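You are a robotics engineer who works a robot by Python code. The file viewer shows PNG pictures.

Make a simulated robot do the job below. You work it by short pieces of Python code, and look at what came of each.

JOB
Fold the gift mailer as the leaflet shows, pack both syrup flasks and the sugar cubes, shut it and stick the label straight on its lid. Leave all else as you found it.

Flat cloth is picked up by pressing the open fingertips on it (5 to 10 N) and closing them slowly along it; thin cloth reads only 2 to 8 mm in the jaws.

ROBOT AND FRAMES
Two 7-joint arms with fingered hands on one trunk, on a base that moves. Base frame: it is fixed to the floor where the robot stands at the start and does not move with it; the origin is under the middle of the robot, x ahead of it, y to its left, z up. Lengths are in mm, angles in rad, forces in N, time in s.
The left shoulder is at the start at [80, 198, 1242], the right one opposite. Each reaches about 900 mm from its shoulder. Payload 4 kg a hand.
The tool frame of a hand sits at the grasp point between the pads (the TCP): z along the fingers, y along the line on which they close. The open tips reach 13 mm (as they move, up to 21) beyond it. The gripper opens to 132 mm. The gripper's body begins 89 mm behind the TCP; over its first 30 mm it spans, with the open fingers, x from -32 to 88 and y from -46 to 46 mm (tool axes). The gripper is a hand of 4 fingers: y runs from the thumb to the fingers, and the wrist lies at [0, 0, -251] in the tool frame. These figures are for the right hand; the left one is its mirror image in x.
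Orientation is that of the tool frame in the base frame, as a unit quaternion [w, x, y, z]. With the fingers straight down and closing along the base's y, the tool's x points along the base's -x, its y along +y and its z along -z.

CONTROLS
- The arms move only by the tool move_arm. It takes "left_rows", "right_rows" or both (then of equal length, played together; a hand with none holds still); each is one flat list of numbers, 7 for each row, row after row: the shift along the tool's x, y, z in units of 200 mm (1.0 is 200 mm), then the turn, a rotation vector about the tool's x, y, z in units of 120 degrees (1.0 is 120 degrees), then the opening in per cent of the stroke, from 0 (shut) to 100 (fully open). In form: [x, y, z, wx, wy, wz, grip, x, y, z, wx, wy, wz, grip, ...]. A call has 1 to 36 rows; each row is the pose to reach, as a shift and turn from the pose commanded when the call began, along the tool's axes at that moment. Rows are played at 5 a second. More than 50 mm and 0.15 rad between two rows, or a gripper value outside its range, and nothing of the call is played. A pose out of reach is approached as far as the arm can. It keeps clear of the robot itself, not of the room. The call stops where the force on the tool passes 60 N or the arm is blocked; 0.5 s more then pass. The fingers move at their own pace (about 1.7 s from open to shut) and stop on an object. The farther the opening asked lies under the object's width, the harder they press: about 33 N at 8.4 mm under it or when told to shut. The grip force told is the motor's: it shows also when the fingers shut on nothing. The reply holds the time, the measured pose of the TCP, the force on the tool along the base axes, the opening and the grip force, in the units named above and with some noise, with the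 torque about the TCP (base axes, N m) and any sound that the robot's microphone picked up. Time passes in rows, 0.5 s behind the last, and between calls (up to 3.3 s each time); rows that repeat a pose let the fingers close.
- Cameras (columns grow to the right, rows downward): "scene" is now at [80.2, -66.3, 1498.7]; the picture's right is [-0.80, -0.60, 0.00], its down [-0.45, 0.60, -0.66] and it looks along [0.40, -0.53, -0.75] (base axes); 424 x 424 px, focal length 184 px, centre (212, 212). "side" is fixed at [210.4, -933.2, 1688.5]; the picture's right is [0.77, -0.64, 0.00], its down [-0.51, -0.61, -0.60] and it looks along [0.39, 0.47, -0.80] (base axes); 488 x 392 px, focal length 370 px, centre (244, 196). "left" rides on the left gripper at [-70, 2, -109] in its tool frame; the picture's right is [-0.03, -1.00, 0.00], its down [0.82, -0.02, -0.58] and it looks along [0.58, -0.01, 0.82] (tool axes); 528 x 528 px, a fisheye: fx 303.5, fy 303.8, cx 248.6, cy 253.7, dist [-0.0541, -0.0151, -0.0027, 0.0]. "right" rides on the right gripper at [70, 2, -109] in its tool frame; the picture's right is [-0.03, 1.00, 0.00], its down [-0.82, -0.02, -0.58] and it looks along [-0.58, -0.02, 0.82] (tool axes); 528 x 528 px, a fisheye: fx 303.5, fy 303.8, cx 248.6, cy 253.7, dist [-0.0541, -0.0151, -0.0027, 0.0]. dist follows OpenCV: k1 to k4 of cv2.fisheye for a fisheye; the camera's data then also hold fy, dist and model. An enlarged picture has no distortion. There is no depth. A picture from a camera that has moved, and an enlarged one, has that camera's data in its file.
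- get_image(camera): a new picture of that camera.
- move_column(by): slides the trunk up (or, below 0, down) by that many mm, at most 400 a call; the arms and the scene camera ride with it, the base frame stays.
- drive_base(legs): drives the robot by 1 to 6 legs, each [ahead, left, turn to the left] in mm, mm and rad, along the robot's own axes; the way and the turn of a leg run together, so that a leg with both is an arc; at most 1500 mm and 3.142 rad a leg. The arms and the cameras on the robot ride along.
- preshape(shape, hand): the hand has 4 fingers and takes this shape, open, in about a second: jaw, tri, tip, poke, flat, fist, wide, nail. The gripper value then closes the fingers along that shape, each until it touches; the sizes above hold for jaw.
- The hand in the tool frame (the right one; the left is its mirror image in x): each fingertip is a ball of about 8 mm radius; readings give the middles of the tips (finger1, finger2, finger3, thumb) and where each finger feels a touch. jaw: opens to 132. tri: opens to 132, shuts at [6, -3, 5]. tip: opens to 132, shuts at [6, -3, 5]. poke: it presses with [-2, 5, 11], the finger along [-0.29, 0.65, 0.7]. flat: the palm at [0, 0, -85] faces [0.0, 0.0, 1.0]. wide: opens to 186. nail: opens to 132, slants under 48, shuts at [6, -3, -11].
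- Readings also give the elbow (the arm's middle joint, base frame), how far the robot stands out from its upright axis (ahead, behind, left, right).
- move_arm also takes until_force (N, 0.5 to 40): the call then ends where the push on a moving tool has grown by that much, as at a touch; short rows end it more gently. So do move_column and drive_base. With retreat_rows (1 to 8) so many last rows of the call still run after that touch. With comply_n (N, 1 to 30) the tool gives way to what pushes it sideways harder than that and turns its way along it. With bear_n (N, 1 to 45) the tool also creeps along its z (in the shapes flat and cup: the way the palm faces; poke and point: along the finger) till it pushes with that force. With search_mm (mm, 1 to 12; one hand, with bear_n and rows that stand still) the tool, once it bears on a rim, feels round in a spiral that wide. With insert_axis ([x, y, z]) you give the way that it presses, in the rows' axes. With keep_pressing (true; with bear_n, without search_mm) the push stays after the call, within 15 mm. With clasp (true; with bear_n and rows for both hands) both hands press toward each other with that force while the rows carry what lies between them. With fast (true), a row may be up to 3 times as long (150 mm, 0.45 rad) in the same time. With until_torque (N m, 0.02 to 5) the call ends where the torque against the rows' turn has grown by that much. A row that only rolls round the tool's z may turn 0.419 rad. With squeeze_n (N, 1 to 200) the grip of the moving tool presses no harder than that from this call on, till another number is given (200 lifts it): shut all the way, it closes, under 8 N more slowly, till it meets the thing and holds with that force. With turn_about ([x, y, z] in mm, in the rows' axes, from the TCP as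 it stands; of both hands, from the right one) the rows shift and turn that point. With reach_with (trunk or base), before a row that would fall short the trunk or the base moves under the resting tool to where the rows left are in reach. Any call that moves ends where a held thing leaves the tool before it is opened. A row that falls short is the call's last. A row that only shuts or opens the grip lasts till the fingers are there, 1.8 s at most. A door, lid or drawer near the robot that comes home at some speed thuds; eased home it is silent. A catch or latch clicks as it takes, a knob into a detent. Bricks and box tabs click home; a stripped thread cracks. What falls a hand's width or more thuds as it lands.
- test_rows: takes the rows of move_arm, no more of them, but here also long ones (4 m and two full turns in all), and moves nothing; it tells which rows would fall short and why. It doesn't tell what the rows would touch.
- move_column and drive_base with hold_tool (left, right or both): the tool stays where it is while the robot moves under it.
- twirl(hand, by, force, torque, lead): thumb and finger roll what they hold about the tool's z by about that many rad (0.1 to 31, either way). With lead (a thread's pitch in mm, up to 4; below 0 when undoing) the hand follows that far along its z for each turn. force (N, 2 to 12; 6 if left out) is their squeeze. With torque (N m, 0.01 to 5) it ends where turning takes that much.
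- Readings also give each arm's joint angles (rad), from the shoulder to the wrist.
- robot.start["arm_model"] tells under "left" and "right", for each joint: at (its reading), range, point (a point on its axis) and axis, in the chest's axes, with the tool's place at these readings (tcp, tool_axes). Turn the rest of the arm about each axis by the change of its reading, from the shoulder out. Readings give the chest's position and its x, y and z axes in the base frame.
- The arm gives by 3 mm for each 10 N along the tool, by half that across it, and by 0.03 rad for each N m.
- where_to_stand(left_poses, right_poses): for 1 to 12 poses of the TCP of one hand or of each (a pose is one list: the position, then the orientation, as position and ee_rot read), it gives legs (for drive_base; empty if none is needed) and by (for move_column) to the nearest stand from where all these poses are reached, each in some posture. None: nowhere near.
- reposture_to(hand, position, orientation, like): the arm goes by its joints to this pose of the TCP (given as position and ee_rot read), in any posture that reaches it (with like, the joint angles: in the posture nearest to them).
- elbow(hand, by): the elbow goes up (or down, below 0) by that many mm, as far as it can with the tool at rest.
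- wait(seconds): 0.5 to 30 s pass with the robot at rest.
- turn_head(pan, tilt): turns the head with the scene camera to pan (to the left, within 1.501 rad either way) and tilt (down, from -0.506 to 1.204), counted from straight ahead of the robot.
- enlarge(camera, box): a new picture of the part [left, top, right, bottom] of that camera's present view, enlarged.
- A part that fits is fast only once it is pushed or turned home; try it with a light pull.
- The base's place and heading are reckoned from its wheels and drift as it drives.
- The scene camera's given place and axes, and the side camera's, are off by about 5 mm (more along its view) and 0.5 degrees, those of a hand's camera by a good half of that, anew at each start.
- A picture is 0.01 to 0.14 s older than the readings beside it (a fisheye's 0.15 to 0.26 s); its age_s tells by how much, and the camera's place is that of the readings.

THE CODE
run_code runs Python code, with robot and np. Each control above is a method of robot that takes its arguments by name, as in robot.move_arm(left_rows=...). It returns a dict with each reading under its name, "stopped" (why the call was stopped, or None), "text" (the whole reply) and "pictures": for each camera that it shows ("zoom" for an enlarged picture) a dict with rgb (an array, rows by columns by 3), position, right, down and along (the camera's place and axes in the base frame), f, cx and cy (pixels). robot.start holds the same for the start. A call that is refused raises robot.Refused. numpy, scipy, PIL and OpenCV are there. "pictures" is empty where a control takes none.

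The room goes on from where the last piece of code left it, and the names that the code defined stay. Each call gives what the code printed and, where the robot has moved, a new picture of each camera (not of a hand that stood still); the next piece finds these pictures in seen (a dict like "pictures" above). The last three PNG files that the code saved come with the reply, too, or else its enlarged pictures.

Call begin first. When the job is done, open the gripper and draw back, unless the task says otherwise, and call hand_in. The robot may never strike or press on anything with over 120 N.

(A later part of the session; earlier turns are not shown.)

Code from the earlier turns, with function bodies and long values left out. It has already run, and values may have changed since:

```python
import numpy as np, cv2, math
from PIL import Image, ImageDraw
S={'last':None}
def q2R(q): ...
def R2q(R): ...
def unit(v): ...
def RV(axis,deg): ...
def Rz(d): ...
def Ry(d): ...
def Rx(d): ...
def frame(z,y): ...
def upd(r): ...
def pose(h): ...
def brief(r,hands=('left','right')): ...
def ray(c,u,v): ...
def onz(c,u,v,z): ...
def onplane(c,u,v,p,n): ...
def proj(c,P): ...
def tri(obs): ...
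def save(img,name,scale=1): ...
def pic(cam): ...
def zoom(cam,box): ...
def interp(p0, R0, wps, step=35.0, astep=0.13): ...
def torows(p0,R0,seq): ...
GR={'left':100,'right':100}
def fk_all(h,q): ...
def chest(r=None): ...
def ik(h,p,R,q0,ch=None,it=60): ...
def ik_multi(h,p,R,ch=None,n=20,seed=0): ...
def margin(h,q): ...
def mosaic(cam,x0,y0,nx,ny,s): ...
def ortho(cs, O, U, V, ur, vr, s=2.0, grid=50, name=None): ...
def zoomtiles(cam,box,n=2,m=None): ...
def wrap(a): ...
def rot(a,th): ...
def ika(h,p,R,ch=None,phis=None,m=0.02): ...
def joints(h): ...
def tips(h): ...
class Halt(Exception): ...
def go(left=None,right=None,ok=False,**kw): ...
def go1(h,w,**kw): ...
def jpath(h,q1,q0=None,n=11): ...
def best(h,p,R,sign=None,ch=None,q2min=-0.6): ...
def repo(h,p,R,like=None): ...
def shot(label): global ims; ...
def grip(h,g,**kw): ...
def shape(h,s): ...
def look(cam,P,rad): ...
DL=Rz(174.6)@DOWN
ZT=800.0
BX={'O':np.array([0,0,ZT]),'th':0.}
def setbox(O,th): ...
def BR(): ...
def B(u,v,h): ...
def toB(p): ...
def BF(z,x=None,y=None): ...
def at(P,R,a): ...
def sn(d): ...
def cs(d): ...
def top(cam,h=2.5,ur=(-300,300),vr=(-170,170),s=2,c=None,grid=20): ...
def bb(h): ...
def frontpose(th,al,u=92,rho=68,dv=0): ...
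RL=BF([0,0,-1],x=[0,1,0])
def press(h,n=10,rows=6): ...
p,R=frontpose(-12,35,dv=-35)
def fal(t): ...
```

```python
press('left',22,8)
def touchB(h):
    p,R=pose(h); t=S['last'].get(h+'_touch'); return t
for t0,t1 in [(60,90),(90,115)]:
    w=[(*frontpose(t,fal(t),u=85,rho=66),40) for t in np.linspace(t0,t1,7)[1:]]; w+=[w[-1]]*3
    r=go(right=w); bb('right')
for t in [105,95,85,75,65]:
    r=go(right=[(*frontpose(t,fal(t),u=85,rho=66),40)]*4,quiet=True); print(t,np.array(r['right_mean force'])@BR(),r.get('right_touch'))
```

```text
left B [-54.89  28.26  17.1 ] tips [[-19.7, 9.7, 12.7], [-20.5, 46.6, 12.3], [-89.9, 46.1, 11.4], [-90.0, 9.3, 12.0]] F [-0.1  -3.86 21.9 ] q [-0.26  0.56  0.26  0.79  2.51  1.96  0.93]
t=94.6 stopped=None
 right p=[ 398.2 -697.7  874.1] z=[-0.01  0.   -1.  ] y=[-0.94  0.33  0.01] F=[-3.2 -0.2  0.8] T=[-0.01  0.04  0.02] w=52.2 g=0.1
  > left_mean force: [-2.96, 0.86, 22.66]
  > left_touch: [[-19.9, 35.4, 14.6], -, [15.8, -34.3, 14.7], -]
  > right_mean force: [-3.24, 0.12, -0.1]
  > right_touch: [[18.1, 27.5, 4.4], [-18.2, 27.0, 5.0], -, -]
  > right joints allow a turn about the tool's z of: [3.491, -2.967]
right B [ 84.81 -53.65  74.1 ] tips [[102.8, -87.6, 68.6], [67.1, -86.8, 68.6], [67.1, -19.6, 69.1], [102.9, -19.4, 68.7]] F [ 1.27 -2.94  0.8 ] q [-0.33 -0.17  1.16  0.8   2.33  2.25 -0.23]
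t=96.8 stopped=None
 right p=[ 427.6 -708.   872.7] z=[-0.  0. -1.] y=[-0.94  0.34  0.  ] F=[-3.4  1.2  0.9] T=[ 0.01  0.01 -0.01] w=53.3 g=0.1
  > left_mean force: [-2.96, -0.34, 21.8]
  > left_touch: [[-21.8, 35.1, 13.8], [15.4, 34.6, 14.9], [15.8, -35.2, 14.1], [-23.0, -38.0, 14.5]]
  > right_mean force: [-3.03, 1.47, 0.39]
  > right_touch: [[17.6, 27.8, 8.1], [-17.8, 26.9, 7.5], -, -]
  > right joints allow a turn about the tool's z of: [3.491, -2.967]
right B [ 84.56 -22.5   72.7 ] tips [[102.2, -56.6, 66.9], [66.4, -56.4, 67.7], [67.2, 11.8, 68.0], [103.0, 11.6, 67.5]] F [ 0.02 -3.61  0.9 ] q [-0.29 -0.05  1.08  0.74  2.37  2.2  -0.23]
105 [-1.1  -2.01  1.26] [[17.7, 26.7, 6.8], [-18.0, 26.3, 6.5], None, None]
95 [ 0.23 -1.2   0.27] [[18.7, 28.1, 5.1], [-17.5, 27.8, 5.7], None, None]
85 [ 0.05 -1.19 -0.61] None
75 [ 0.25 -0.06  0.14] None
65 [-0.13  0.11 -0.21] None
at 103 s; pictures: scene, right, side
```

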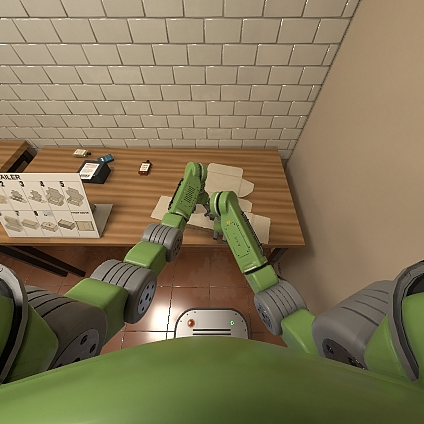

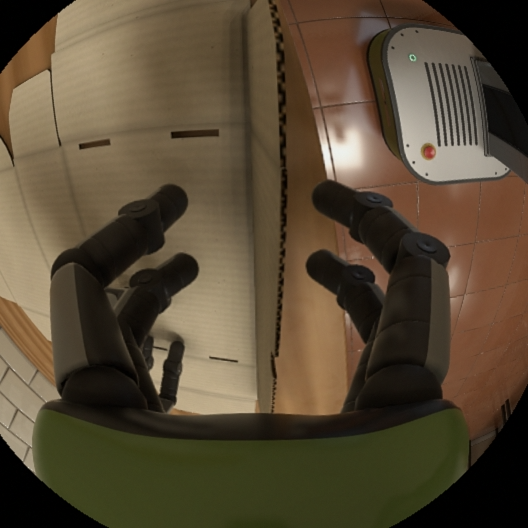

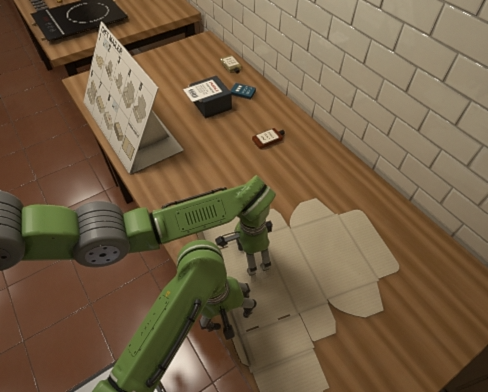

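```python
md=r'''
from scipy.optimize import least_squares
TH=2.5
AN=dict(F=0.,Bk=0.,Ld=0.,Tk=0.,FL=0.,FR=0.,BL=0.,BR=0.,SL=0.,SR=0.,RL=0.,RR=0.,WL=0.,WR=0.)
def Tm(p,ax,deg):
    R=rot(unit(ax),math.radians(deg)); T=np.eye(4); T[:3,:3]=R; T[:3,3]=np.array(p)-R@np.array(p); return T
HZ=1.25
def panels(a):
    T={'base':np.eye(4)}
    T['F']=Tm([0,-76.5,HZ],[-1,0,0],a['F']); T['Bk']=Tm([0,76.5,HZ],[1,0,0],a['Bk'])
    T['Ld']=T['Bk']@Tm([0,157.5,HZ],[1,0,0],a['Ld']); T['Tk']=T['Ld']@Tm([0,306.5,HZ],[1,0,0],a['Tk'])
    for s,n in ((-1,'L'),(1,'R')):
        ax=[0,-s,0]
        T['F'+n]=T['F']@Tm([s*118,0,HZ],ax,a['F'+n]); T['B'+n]=T['Bk']@Tm([s*118,0,HZ],ax,a['B'+n])
        T['W'+n]=T['Ld']@Tm([s*110,0,HZ],ax,a['W'+n]); T['S'+n]=Tm([s*121,0,HZ],ax,a['S'+n])
        T['X'+n]=T['S'+n]@Tm([s*202.5,0,HZ],ax,a['R'+n]/2); T['R'+n]=T['X'+n]@Tm([s*209,0,HZ],ax,a['R'+n]/2)
    return T
POLY={'base':[(-121,-76.5),(121,-76.5),(121,76.5),(-121,76.5)],
'F':[(-118,-76.5),(-118,-157.5),(-10,-157.5),(-7,-150),(0,-147.5),(7,-150),(10,-157.5),(118,-157.5),(118,-76.5)],
'Bk':[(-118,76.5),(-118,157.5),(118,157.5),(118,76.5)],
'Ld':[(-110,157.5),(-110,306.5),(110,306.5),(110,157.5)],
'Tk':[(-105,306.5),(-105,360),(-99,375),(-84,382),(84,382),(99,375),(105,360),(105,306.5)]}
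for s,n in ((-1,'L'),(1,'R')):
    e=[(118,80),(186,80),(190,84),(190,139.5),(165.5,152.5),(118,155.5)]
    POLY['F'+n]=[(s*u,-v) for u,v in e]; POLY['B'+n]=[(s*u,v) for u,v in e]
    POLY['W'+n]=[(s*u,v) for u,v in [(110,160),(122,162),(135,168),(147,177),(159,189),(171,205),(182,223.5),(182,275.5),(110,300)]]
    POLY['S'+n]=[(s*121,-78),(s*202.5,-78),(s*202.5,78),(s*121,78)]
    POLY['R'+n]=[(s*209,-74),(s*288.5,-71),(s*288.5,71),(s*209,74)]
SLOTS=[[(s*112,t*25),(s*116.6,t*25),(s*116.6,t*56),(s*112,t*56)] for s in(-1,1) for t in(-1,1)]
def P3(name,uv,a=None,z=HZ,T=None):
    T=(T or panels(a or AN))[name]; uv=np.atleast_2d(np.array(uv,float))
    q=np.c_[uv,np.full(len(uv),z)]@T[:3,:3].T+T[:3,3]
    return BX['O']+q@BR().T
def overlay(c,scale=2,a=None,draw=True,grid=0):
    im=Image.fromarray(np.asarray(c['rgb']).astype(np.uint8)); im=im.resize((int(im.width*scale),int(im.height*scale)),Image.BICUBIC)
    d=ImageDraw.Draw(im,'RGBA'); T=panels(a or AN)
    if draw:
      for name,poly,z in [(k,v,HZ) for k,v in POLY.items()]+[('base',s,TH) for s in SLOTS]:
        pl=np.array(poly+[poly[0]],float); pl=np.vstack([np.linspace(pl[i],pl[i+1],8) for i in range(len(pl)-1)])
        P=P3(name,pl,z=z,T=T); ok=((P-c['position'])@c['along'])>5; uv=proj(c,P)*scale
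        for i in range(len(uv)-1):
            if ok[i] and ok[i+1]: d.line([tuple(uv[i]),tuple(uv[i+1])],fill=(0,255,255,150))
    return np.array(im)
def hs(ims):
    H=max(i.shape[0] for i in ims); return np.hstack([np.pad(i,((0,H-i.shape[0]),(0,0),(0,0))) for i in ims])
def vs(ims):
    W=max(i.shape[1] for i in ims); return np.vstack([np.pad(i,((0,0),(0,W-i.shape[1]),(0,0))) for i in ims])
def fit(obs,free,scale=2):
    # obs: (cam,u,v,panel,(flat u,flat v)[,z]); free: names in AN or u,v,th
    O0=BX['O'].copy(); th0=BX['th']; R0=BR(); A0=dict(AN)
    def app(x):
        d=dict(zip(free,x)); setbox(O0+R0@[d.get('u',0),d.get('v',0),0],th0+d.get('th',0))
        for k in AN: AN[k]=A0[k]+d.get(k,0)
    def res(x):
        app(x); T=panels(AN); out=[]
        for o in obs:
            P=P3(o[3],o[4],T=T,z=o[5] if len(o)>5 else HZ)[0]; oo,dd=ray(o[0],o[1]/scale,o[2]/scale); out+=list(np.cross(P-oo,dd))
        return np.r_[out,0.002*x]
    s=least_squares(res,np.zeros(len(free))); r=res(s.x)[:3*len(obs)].reshape(-1,3)
    print('fit',dict(zip(free,s.x.round(1).tolist())),'res',np.linalg.norm(r,axis=1).round(1),'O',BX['O'],'th %.2f'%BX['th'],{k:round(float(v),1) for k,v in AN.items() if abs(v)>0.01})
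'''
open('md.py','w').write(md); exec(md)
setbox(B(-0.5,4,0),BX['th']); AN['F']=75
cR=pic('right'); cS=look('side',B(0,-60,30),190); cL=pic('left')
save(hs([overlay(cR,1.6),overlay(cS,2)]),'o.png')
```

```text
at 103 s; pictures: o.png
```

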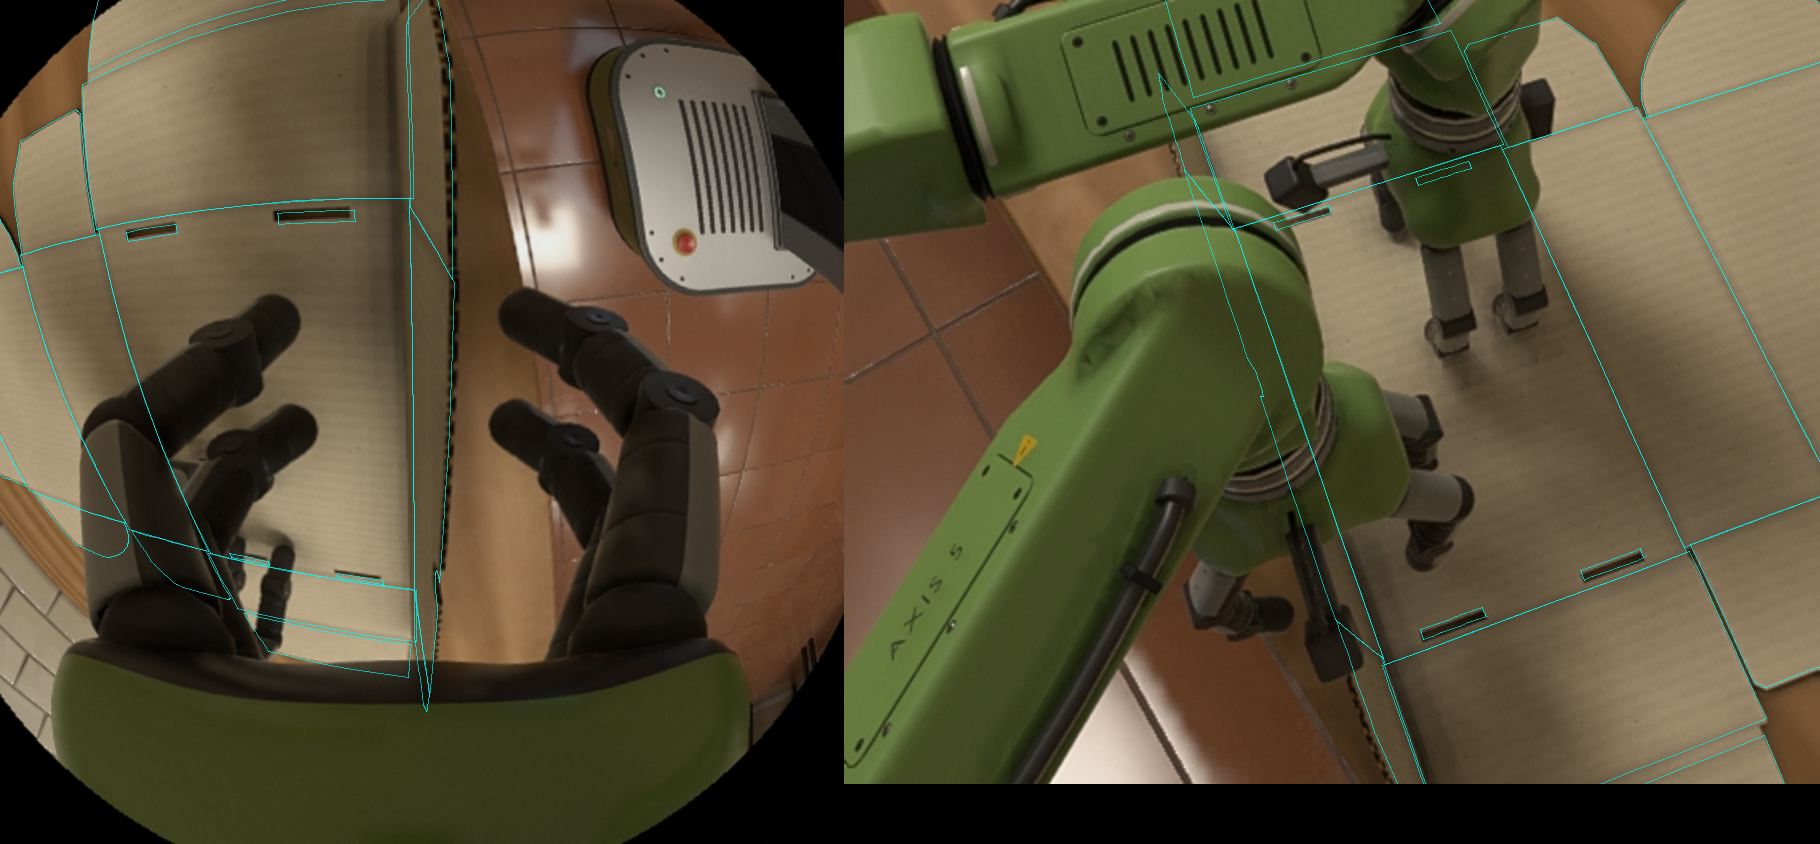

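```python
w=[(*frontpose(t,fal(t),u=85,rho=66),40) for t in np.linspace(70,124,10)]; w+=[w[-1]]*4
r=go(right=w); bb('right')
for i in range(3):
    r=upd(robot.wait(seconds=3)); print(np.array(r['right_mean force'])@BR() if 'right_mean force' in r else r['right_contact_force'])
t=toB(tips('right'))[:2].mean(0); print('angle',90+np.degrees(np.arctan2(t[1]+76.5,t[2]-1.25)+np.arcsin(9.3/np.hypot(t[1]+76.5,t[2]-1.25))))
go(right=[(*frontpose(t,fal(t),u=85,rho=66),40) for t in np.linspace(115,70,6)],quiet=True)
AN['F']=88
cR=pic('right'); cS=look('side',B(0,-60,30),190)
save(hs([overlay(cR,1.6),overlay(cS,2)]),'o.png')
```

```text
t=106.5 stopped=None
 right p=[ 440.  -712.3  868.3] z=[ 0.   -0.01 -1.  ] y=[-0.94  0.34 -0.  ] F=[-3.4  0.7  0.9] T=[ 0.02  0.06 -0.02] w=52.5 g=0.1
  > left_mean force: [-2.63, -0.75, 20.95]
  > left_touch: [[-20.7, 35.2, 14.1], -, [16.7, -35.0, 14.5], -]
  > right_mean force: [-3.56, 1.54, -0.19]
  > right_touch: [[17.5, 28.2, 9.1], [-18.1, 27.8, 8.7], -, -]
  > right joints allow a turn about the tool's z of: [3.316, -2.967]
right B [ 84.92 -13.38  68.3 ] tips [[102.7, -47.6, 62.9], [67.5, -47.5, 62.2], [67.5, 20.9, 63.6], [103.3, 20.8, 63.4]] F [ 0.49 -3.44  0.9 ] q [-0.28  0.01  1.04  0.69  2.39  2.15 -0.21]
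[-0.26 -3.1   0.37]
[ 0.01 -2.05  0.63]
[-0.02 -1.92  1.1 ]
angle 124.0154781747864
at 117 s; pictures: scene, right, side, o.png
```

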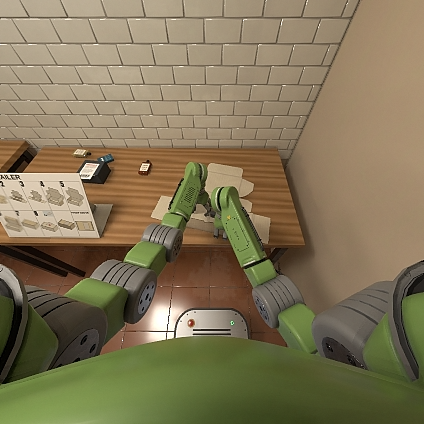

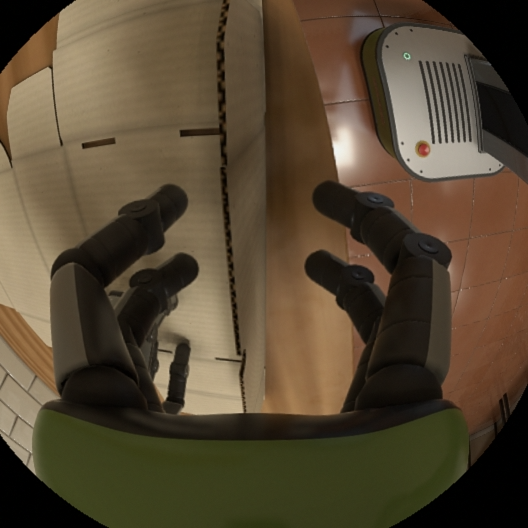

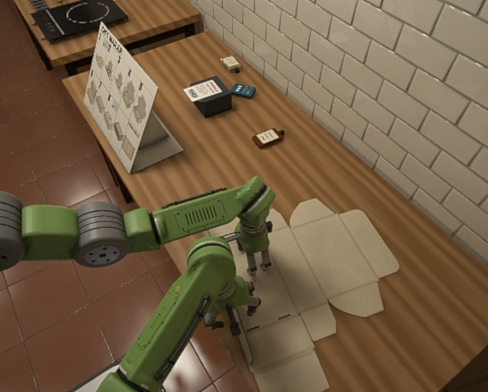

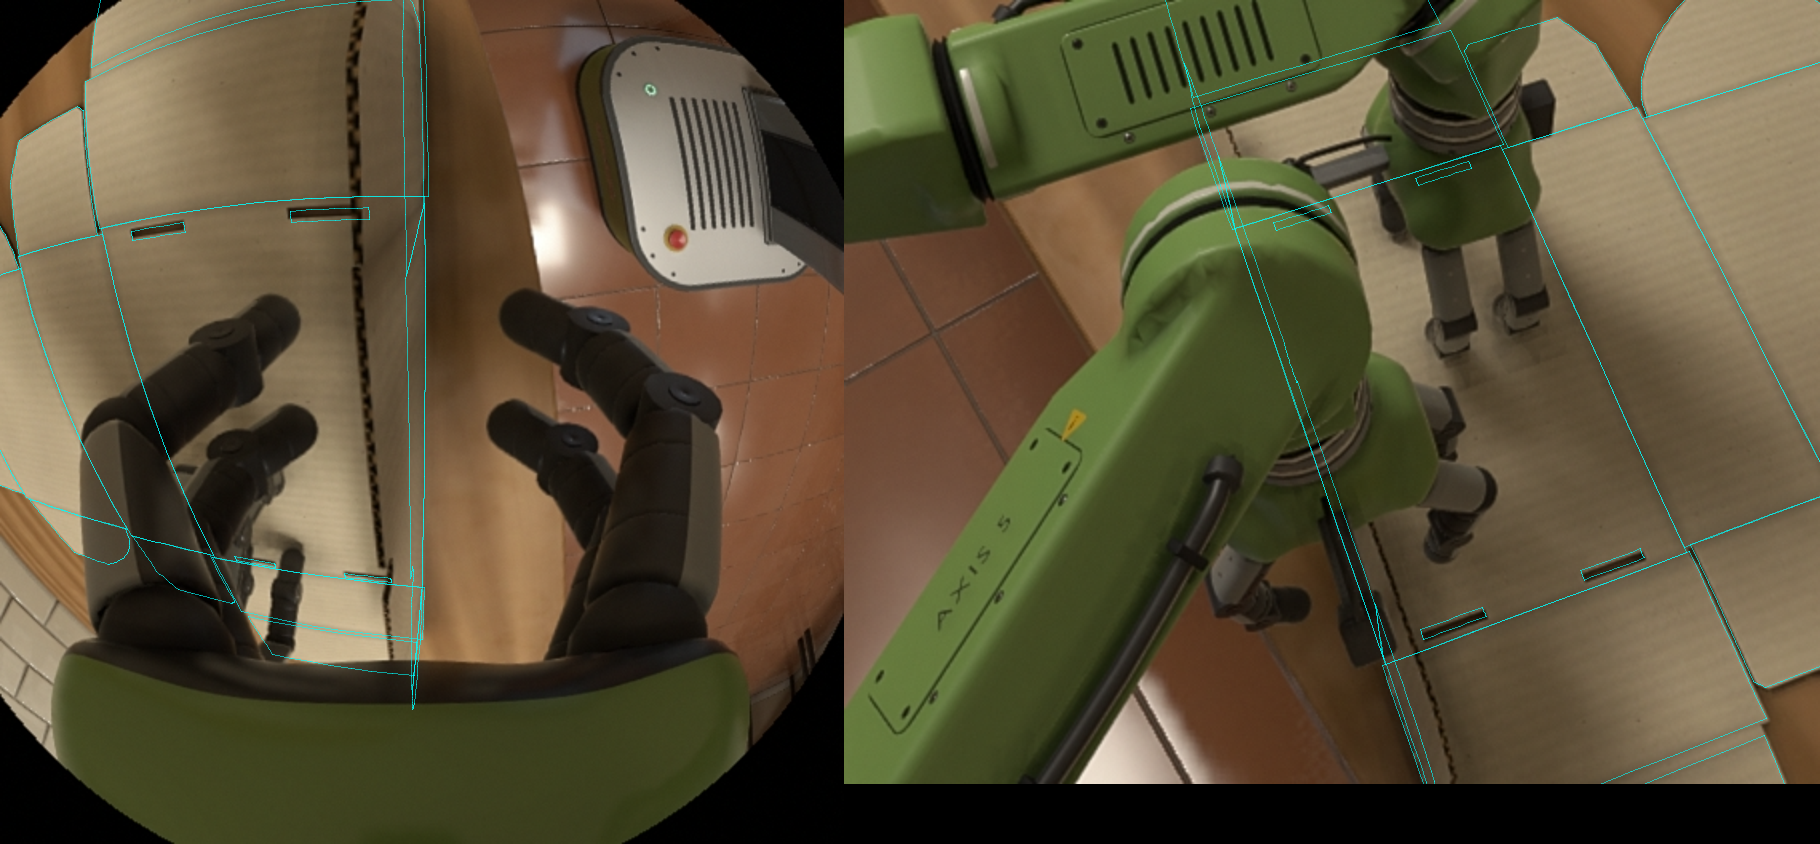

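```python
fit([(cR,360,275,'F',(118,-157.5)),(cR,388,590,'F',(10,-157.5))],['F'],1.6)
r=upd(robot.wait(seconds=15))
cR=pic('right')
save(overlay(cR,1.6),'o.png'); bb('left')
```

```text
fit {'F': 6.1} res [1.4 5.1] O [ 481.29 -636.89  800.  ] th -19.75 {'F': 94.1}
left B [-52.85  24.71  16.2 ] tips [[-18.4, 7.8, 11.7], [-18.3, 42.7, 11.6], [-87.5, 43.1, 10.6], [-87.9, 6.7, 10.8]] F [ 1.59 -1.77 21.8 ] q [-0.26  0.57  0.24  0.8   2.51  1.96  0.93]
at 132 s; pictures: scene, side, o.png
```

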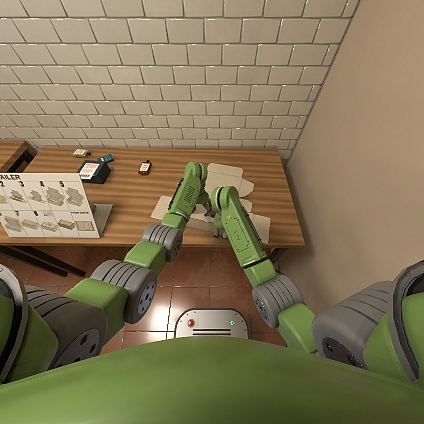

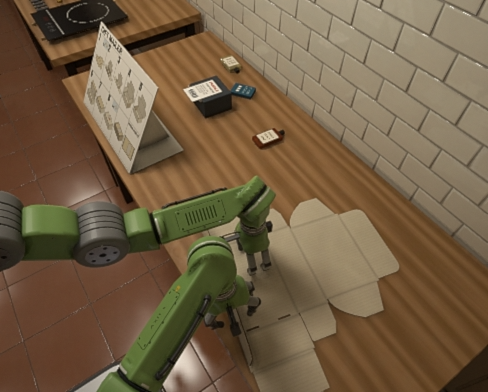

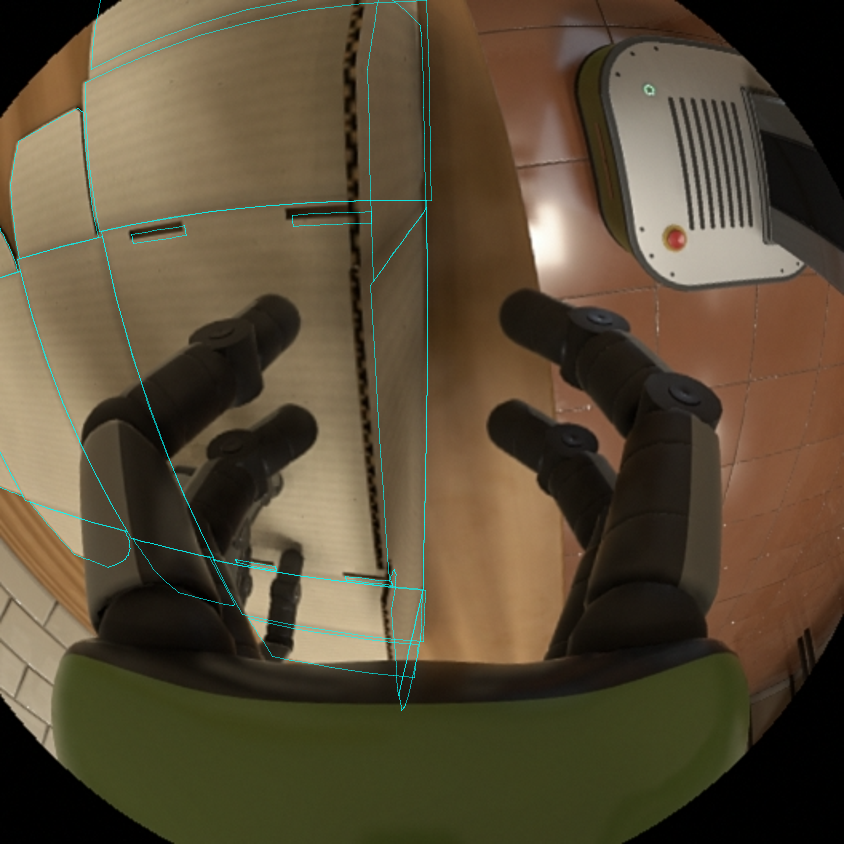

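```python
AN['F']=96.5
p,R=pose('right')
go(right=[(p+[0,0,90],R,40),(B(230,0,140),BF([0,0,-1],x=[0,-1,0]),40)],quiet=True)
shape('right','nail'); r=grip('right',33); print(r['right_fingertips'],r['right_width'])
z=zoom('right',[60,130,460,400]); save(z['rgb'],'n1.png',2)
p,R=pose('right'); 
z=look('scene',p,70); save(z['rgb'],'n2.png',2)
```

```text
[[18.3, 26.6, -11.3], [-18.0, 28.3, -11.0], [-18.4, -27.6, -10.9], [18.7, -28.9, -10.8]] 38.2
at 140 s; pictures: scene, right, side, n1.png, n2.png
```

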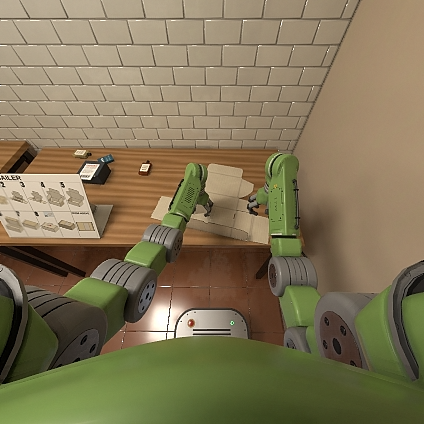

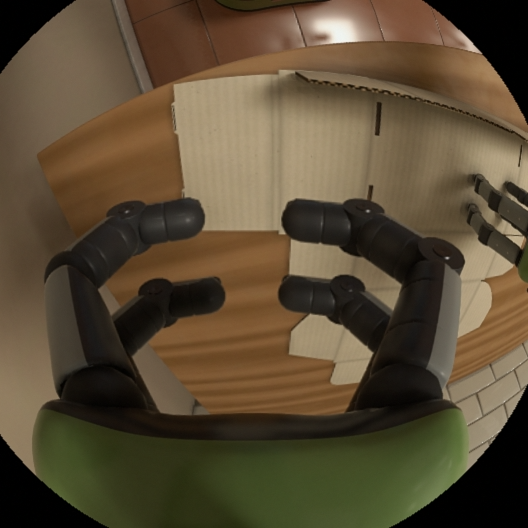

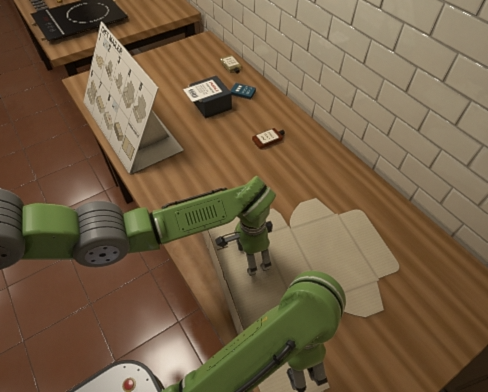

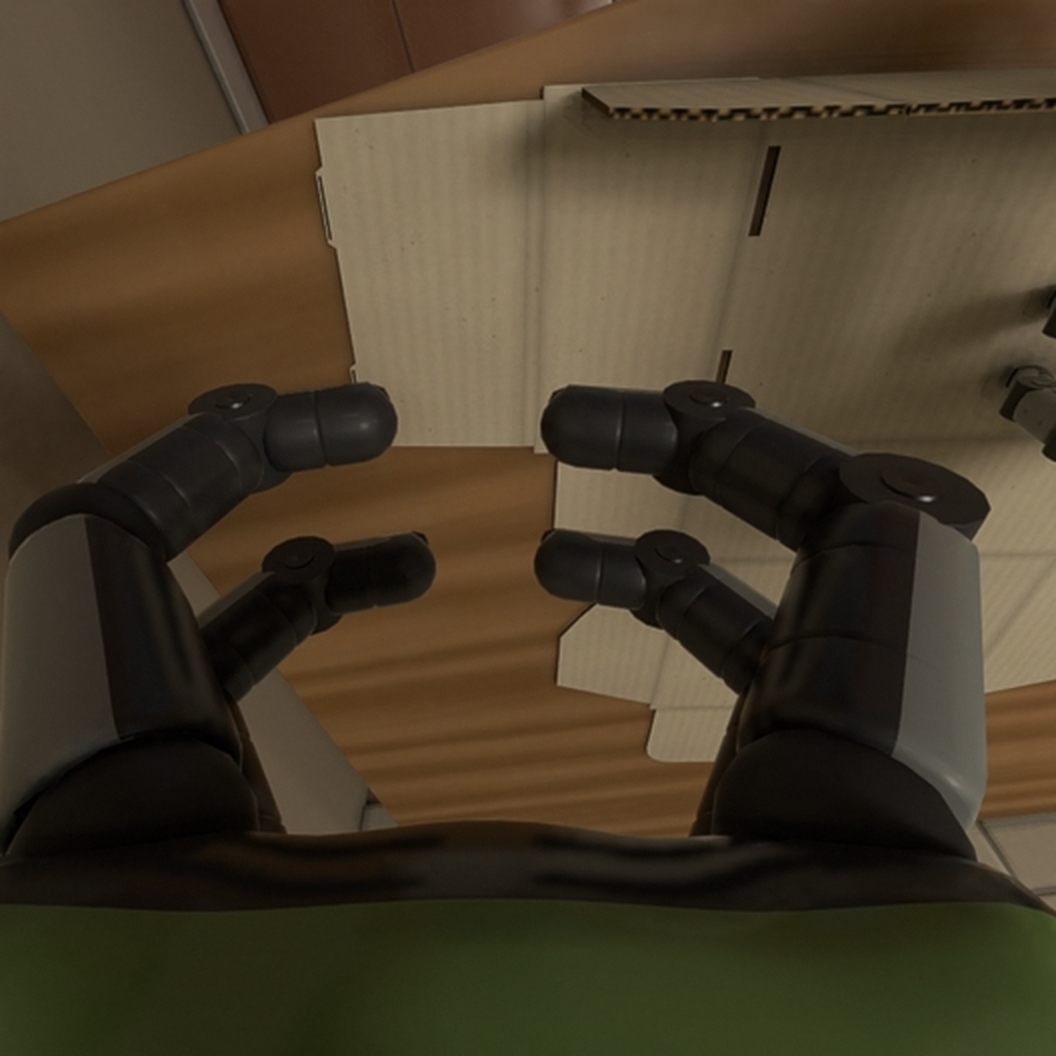

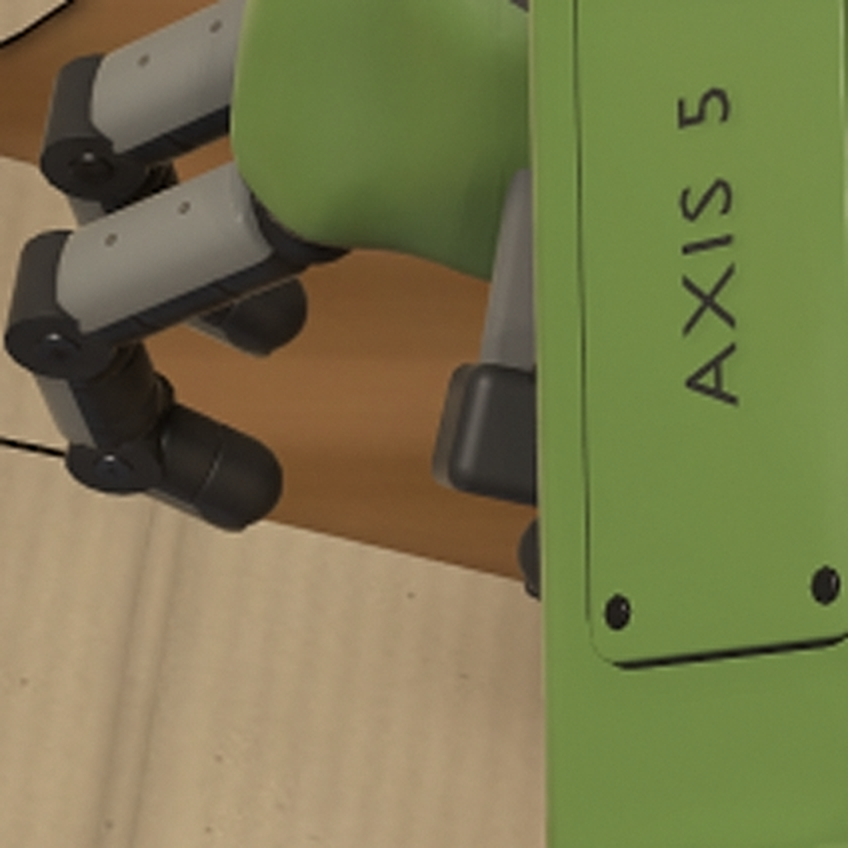

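```python
j=r'''
def jmove(h,q):
    c,C=chest(); t,Rt,_,_=fk_all(h,q); return repo(h,C@t+c,C@Rt,q)
def chk(h,wps,sign=-1,ch=None):
    for w in wps:
        q=best(h,w[0],w[1],sign,ch); print(None if q is None else (q,round(float(margin(h,q).min()),2)))
'''
open('j.py','w').write(j); exec(j)
p,R=pose('left')
go(left=[(p+[0,0,130],R,40),([440,-400,960],DL,40)],quiet=True)
shape('right','jaw'); grip('right',40)
q=joints('right'); print(q,joints('left'))
a=np.array([0.0,-0.2,1.0,0.9]); 
path=[np.r_[a,2.6,1.3,0.6],np.r_[a,2.3,0.3,0.6],np.r_[a,0.9,-0.3,-0.4],np.r_[a,0.6,-1.3,-0.5],np.r_[a,0.85,-2.2,-0.5]]
q0=q
for x in path: jpath('right',x,q0,3); q0=x
```

```text
[ 0.04 -0.15  1.08  1.06  2.05  2.62  0.71] [ 0.1  -0.13  1.07  1.07  1.99  2.69  0.31]
0.0 [ 400.31 -853.42  942.79] [ 0. -0. -1.] wrist [ 399.98 -852.22 1194.08]
0.5 [ 454.51 -893.55  901.22] [ 0.21 -0.2  -0.96] wrist [ 401.65 -844.34 1141.92]
1.0 [ 533.01 -887.53  884.79] [ 0.54 -0.21 -0.81] wrist [ 396.34 -835.83 1089.24]
0.0 [ 533.01 -887.53  884.79] [ 0.54 -0.21 -0.81] wrist [ 396.34 -835.83 1089.24]
0.5 [ 599.92 -927.6   973.97] [ 0.81 -0.37 -0.46] wrist [ 396.34 -835.83 1089.23]
1.0 [ 638.5  -901.25 1074.17] [ 0.96 -0.26 -0.06] wrist [ 396.34 -835.84 1089.23]
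0.0 [ 638.5  -901.25 1074.17] [ 0.96 -0.26 -0.06] wrist [ 396.34 -835.84 1089.23]
0.5 [ 644.69 -856.95 1121.27] [ 0.99 -0.08  0.13] wrist [ 396.34 -835.87 1089.22]
1.0 [ 645.95 -809.65 1076.78] [ 0.99  0.1  -0.05] wrist [ 396.33 -835.89 1089.23]
0.0 [ 645.95 -809.65 1076.78] [ 0.99  0.1  -0.05] wrist [ 396.33 -835.89 1089.23]
0.5 [ 612.58 -771.9   978.36] [ 0.86  0.25 -0.44] wrist [ 396.33 -835.9  1089.24]
1.0 [ 540.5  -795.63  887.39] [ 0.57  0.16 -0.8 ] wrist [ 396.33 -835.9  1089.24]
0.0 [ 540.5  -795.63  887.39] [ 0.57  0.16 -0.8 ] wrist [ 396.33 -835.9  1089.24]
0.5 [ 460.41 -795.47  849.63] [ 0.25  0.16 -0.95] wrist [ 396.33 -835.9  1089.24]
1.0 [ 381.74 -816.82  839.08] [-0.06  0.08 -1.  ] wrist [ 396.33 -835.9  1089.23]
at 147 s; pictures: scene, right, left, side
```

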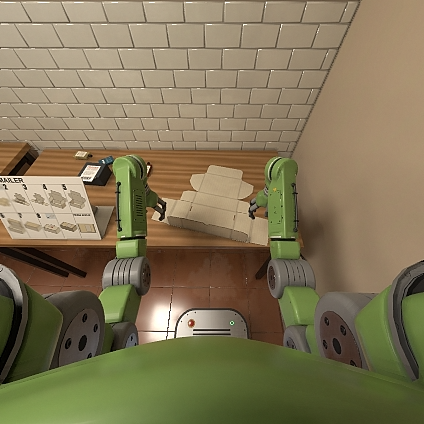

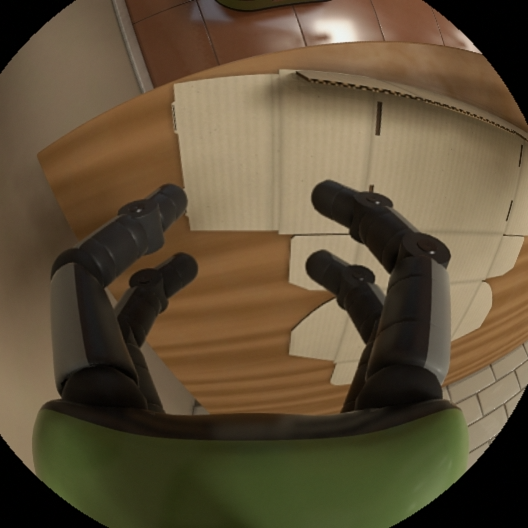

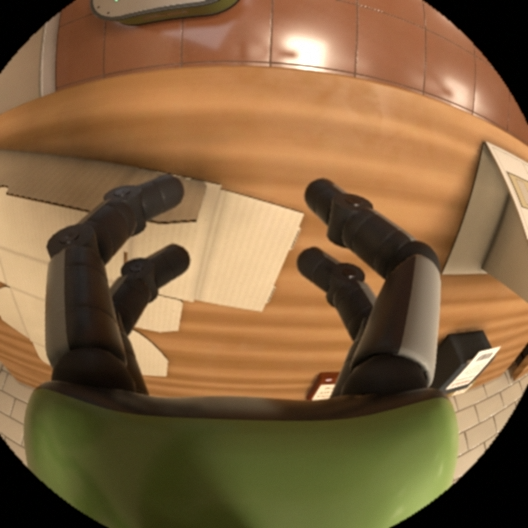

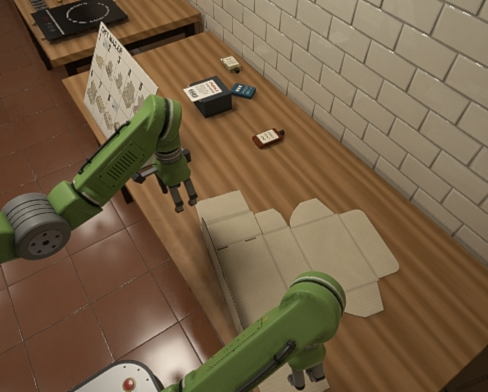

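```python
def flip(h):
    q=joints(h); a=q[:4]; p,R=pose(h)
    qe=ika(h,p,R,phis=[a[1:].sum()]); qe=qe[qe[:,5]*q[5]<0][0]
    if q[5]>0: path=[np.r_[a,2.5,1.3,q[6]*0.7],np.r_[a,2.2,0.35,0.4],np.r_[a,0.9,-0.35,-0.3],np.r_[a,0.65,-1.3,qe[6]],qe]
    else: path=[np.r_[a,0.65,-1.3,q[6]],np.r_[a,0.9,-0.35,-0.3],np.r_[a,2.2,0.35,0.4],np.r_[a,2.5,1.3,qe[6]*0.7],qe]
    for x in path: jmove(h,x)
flip('right'); flip('left')
```

```text
t=148.9 stopped=None
 right p=[ 582.1 -937.  1041.7] z=[ 0.72 -0.34 -0.61] y=[-0.26  0.68 -0.68] F=[0.2 0.  0.7] T=[0.   0.01 0.02] w=52.8 g=0.0
 q [ 0.04 -0.    0.76  1.33  2.46  1.43  0.42]
t=150.7 stopped=None
 right p=[ 631.1 -936.7 1246.5] z=[ 0.92 -0.34  0.2 ] y=[ 0.08 -0.34 -0.94] F=[-0.9 -1.1  0.3] T=[ 0.02  0.   -0.02] w=52.9 g=0.1
 q [0.03 0.04 0.67 1.4  2.38 0.46 0.15]
t=153.0 stopped=None
 right p=[ 645.9 -828.  1243.7] z=[0.98 0.1  0.19] y=[-0.15 -0.36  0.92] F=[-0.3  0.6 -0.1] T=[-0.03 -0.03  0.  ] w=52.9 g=0.1
 q [ 0.04 -0.19  1.19  0.97  0.93 -0.33 -0.35]
t=154.7 stopped=None
 right p=[ 597.  -812.6 1037. ] z=[ 0.78  0.16 -0.6 ] y=[0.51 0.41 0.76] F=[0.  0.  0.1] T=[-0.01 -0.01  0.  ] w=52.9 g=0.1
 q [ 0.04 -0.18  1.19  0.98  0.65 -1.3  -0.27]
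t=156.7 stopped=None
 right p=[ 400.3 -855.1  925.3] z=[ 0.01 -0.   -1.  ] y=[ 0.34  0.94 -0.  ] F=[ 0.3  0.4 -0.1] T=[ 0.    0.01 -0.02] w=52.9 g=0.1
 q [ 0.04 -0.2   1.21  0.97  1.06 -2.6  -0.28]
t=158.8 stopped=None
 left p=[ 633.5 -335.7 1055.8] z=[ 0.77  0.26 -0.58] y=[-0.46 -0.41 -0.79] F=[ 1.1 -0.6 -0.1] T=[ 0.04 -0.01 -0.01] w=52.4 g=0.0
 q [ 0.1  -0.15  1.19  0.99  2.5   1.31  0.18]
t=160.5 stopped=None
 left p=[ 677.1 -340.  1269.7] z=[0.94 0.24 0.24] y=[ 0.15  0.33 -0.93] F=[-0.2 -0.5  0.9] T=[-0.01  0.   -0.03] w=52.0 g=0.1
 q [ 0.1  -0.14  1.16  1.02  2.22  0.36  0.37]
t=162.6 stopped=None
 left p=[ 679.9 -451.4 1281.6] z=[ 0.95 -0.2   0.23] y=[-0.15  0.38  0.91] F=[0.7 0.3 0.3] T=[ 0.01 -0.02 -0.02] w=52.0 g=0.1
 q [ 0.1  -0.18  1.3   0.9   0.9  -0.35 -0.3 ]
t=164.3 stopped=None
 left p=[ 636.9 -461.8 1073.8] z=[ 0.78 -0.24 -0.57] y=[ 0.32 -0.64  0.7 ] F=[ 0.6 -0.4 -0.5] T=[-0.04 -0.01  0.04] w=52.0 g=0.1
 q [ 0.1  -0.2   1.36  0.84  0.65 -1.28 -0.52]
t=166.6 stopped=None
 left p=[ 440.7 -398.4  961.8] z=[-0.01  0.   -1.  ] y=[-0.09 -1.   -0.  ] F=[ 0.   0.1 -0.7] T=[ 0.   -0.01 -0.01] w=52.0 g=0.1
 q [ 0.1  -0.2   1.38  0.82  1.12 -2.67 -0.56]
at 167 s; pictures: scene, right, left, side
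```

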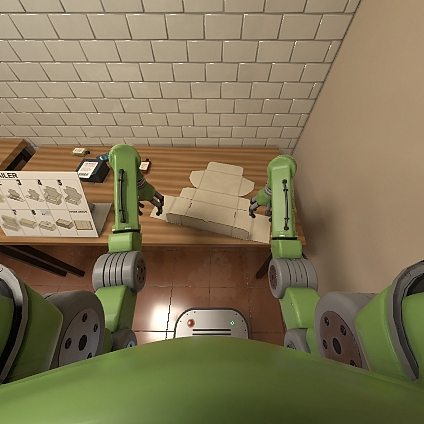

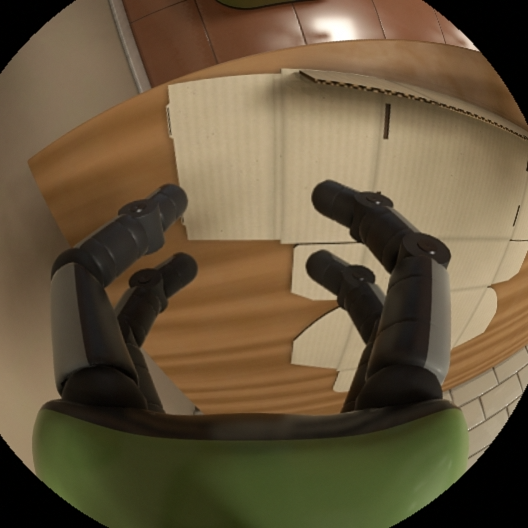

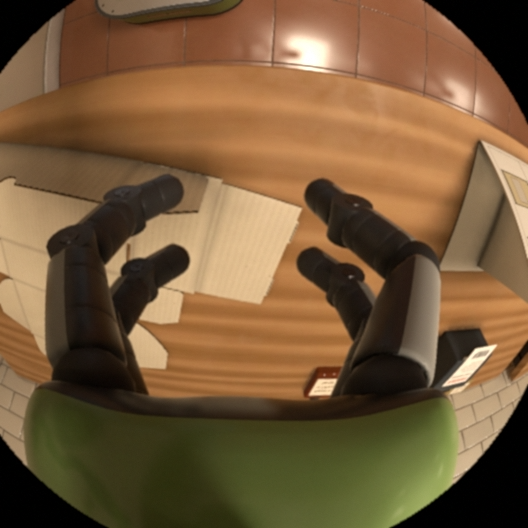

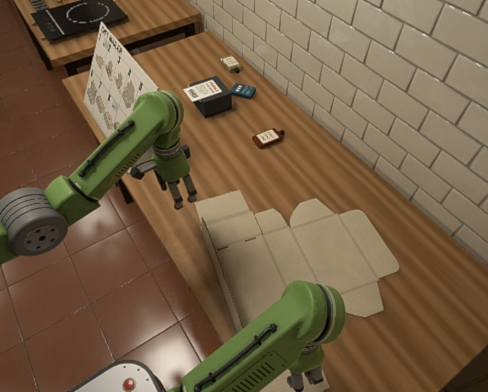

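```python
def wingpose(beta,lam=None,om=None,uv=(163,248),al=38,lean=None):
    lam=min(20,beta*0.6) if lam is None else lam; om=min(20,beta*0.6+8) if om is None else om
    a=dict(AN,Bk=beta,Ld=lam,WR=om); P=P3('WR',uv,a,z=-8)[0]; P[2]=max(P[2],ZT+11)
    L=beta+lam; psi=min(90,L); lean=np.clip((L-70)*0.25,0,15) if lean is None else lean
    R=BR()@Rx(lean)@BR().T@BF([-sn(al),0,-cs(al)],x=[0,-1,0])@Rz(-psi)
    return at(P,R,[0,-34,6]),R
RH=BF(Rx(6)@[sn(32),0,-cs(32)],x=[0,1,0]); RP=BF([0,0,-1],x=[1,0,0])
c,C=chest()
for dx,dz in [(110,-30),(130,0),(150,0)]:
    ch=(c+C@[dx,0,dz],C); print(dx,dz,ch[0])
    chk('right',[wingpose(b) for b in (0,30,60,90,112)],ch=ch)
    chk('left',[(B(20,-76,65),RP),(B(20,-76,140),RP),(B(-55,-28,18),RH),(B(-55,-28,120),RH)],ch=ch)
p,R=wingpose(0); print(p-251*R[:,2])
```

```text
110 -30 [  27.23 -607.9  1285.44]
(array([ 0.26,  0.62,  0.35,  0.57,  1.26, -1.87, -1.  ]), 0.54)
(array([ 0.28,  0.19,  0.75,  1.01,  1.61, -2.4 , -1.27]), 0.46)
(array([ 0.31, -0.26,  1.15,  1.2 ,  1.8 , -2.6 , -1.64]), 0.27)
(array([ 0.35, -0.64,  1.11,  1.7 ,  1.75, -2.53, -1.92]), 0.33)
(array([ 0.39, -0.65,  0.64,  2.17,  1.67, -2.43, -2.08]), 0.39)
(array([-0.57, -0.5 ,  1.23,  1.23,  1.02, -2.55, -1.81]), 0.31)
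(array([-0.57, -0.63,  1.64,  1.01,  1.17, -2.73, -1.66]), 0.02)
(array([ 0.01, -0.24,  0.74,  1.32,  1.44, -2.32, -0.82]), 0.55)
(array([ 0.01, -0.44,  1.3 ,  1.09,  1.63, -2.54, -0.57]), 0.32)
130 0 [  47.23 -609.6  1315.39]
(array([ 0.27,  0.58,  0.21,  0.75,  1.26, -1.88, -1.  ]), 0.67)
(array([ 0.29,  0.18,  0.57,  1.21,  1.62, -2.41, -1.27]), 0.45)
(array([ 0.33, -0.37,  1.16,  1.24,  1.71, -2.5 , -1.77]), 0.36)
(array([ 0.38, -0.54,  0.78,  1.92,  1.78, -2.57, -1.92]), 0.29)
(array([ 0.43, -0.58,  0.35,  2.32,  1.63, -2.38, -2.2 ]), 0.24)
(array([-0.6 , -0.46,  0.97,  1.44,  1.02, -2.55, -1.78]), 0.31)
(array([-0.6 , -0.64,  1.45,  1.22,  1.17, -2.73, -1.63]), 0.13)
(array([ 0.02, -0.29,  0.68,  1.35,  1.36, -2.22, -0.92]), 0.64)
(array([ 0.02, -0.43,  1.09,  1.3 ,  1.63, -2.54, -0.57]), 0.32)
150 0 [  67.16 -611.29 1315.34]
(array([ 0.28,  0.39,  0.5 ,  0.65,  1.27, -1.89, -1.01]), 0.61)
(array([ 0.3 ,  0.05,  0.71,  1.19,  1.64, -2.43, -1.27]), 0.44)
(array([ 0.35, -0.46,  1.21,  1.28,  1.73, -2.52, -1.77]), 0.34)
(array([ 0.41, -0.6 ,  0.77,  1.99,  1.83, -2.61, -1.9 ]), 0.25)
(array([ 0.47, -0.77,  0.54,  2.26,  1.6 , -2.34, -2.31]), 0.31)
(array([-0.63, -0.52,  0.99,  1.49,  1.02, -2.55, -1.75]), 0.31)
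(array([-0.63, -0.72,  1.47,  1.28,  1.17, -2.73, -1.6 ]), 0.13)
(array([ 0.02, -0.37,  0.72,  1.4 ,  1.37, -2.22, -0.92]), 0.64)
(array([ 0.02, -0.53,  1.13,  1.36,  1.63, -2.54, -0.57]), 0.32)
[ 614.94 -998.54 1034.45]
at 167 s; pictures: none, as the robot has not moved
```

```python
r=upd(robot.drive_base(legs=[[100,0,0]])); r=upd(robot.move_column(by=-15)); print(r['robot x, y, heading'],r['chest position'])
p,R=wingpose(0); p0=p+BR()@[40,0,0]
go(right=[(p0+[0,0,90],R,40),(p0+[0,0,25],R,40)],left=[(B(-60,-60,150),RP,40),(B(10,-74,140),RP,40),(B(10,-74,105),RP,40)])
save(hs([overlay(pic('left'),1.6),overlay(pic('right'),1.6)]),'o.png')
```

```text
[14.6, -606.7, -0.088] [16.8, -606.3, 1301.0]
t=174.4 stopped=None
 left p=[ 409.5 -619.7  904.7] z=[ 0.  0. -1.] y=[-0.94  0.34 -0.  ] F=[0.8 0.8 0.2] T=[-0.05 -0.02  0.04] w=52.0 g=0.0
 right p=[ 653.1 -891.8  862.2] z=[ 0.21  0.58 -0.79] y=[0.26 0.74 0.61] F=[-0.1  0.  -0.1] T=[-0.01 -0.03 -0.03] w=52.9 g=0.1
  > left joints allow a turn about the tool's z of: [1.396, -4.887]
  > right joints allow a turn about the tool's z of: [4.189, -1.92]
at 174 s; pictures: scene, right, left, side, o.png
```

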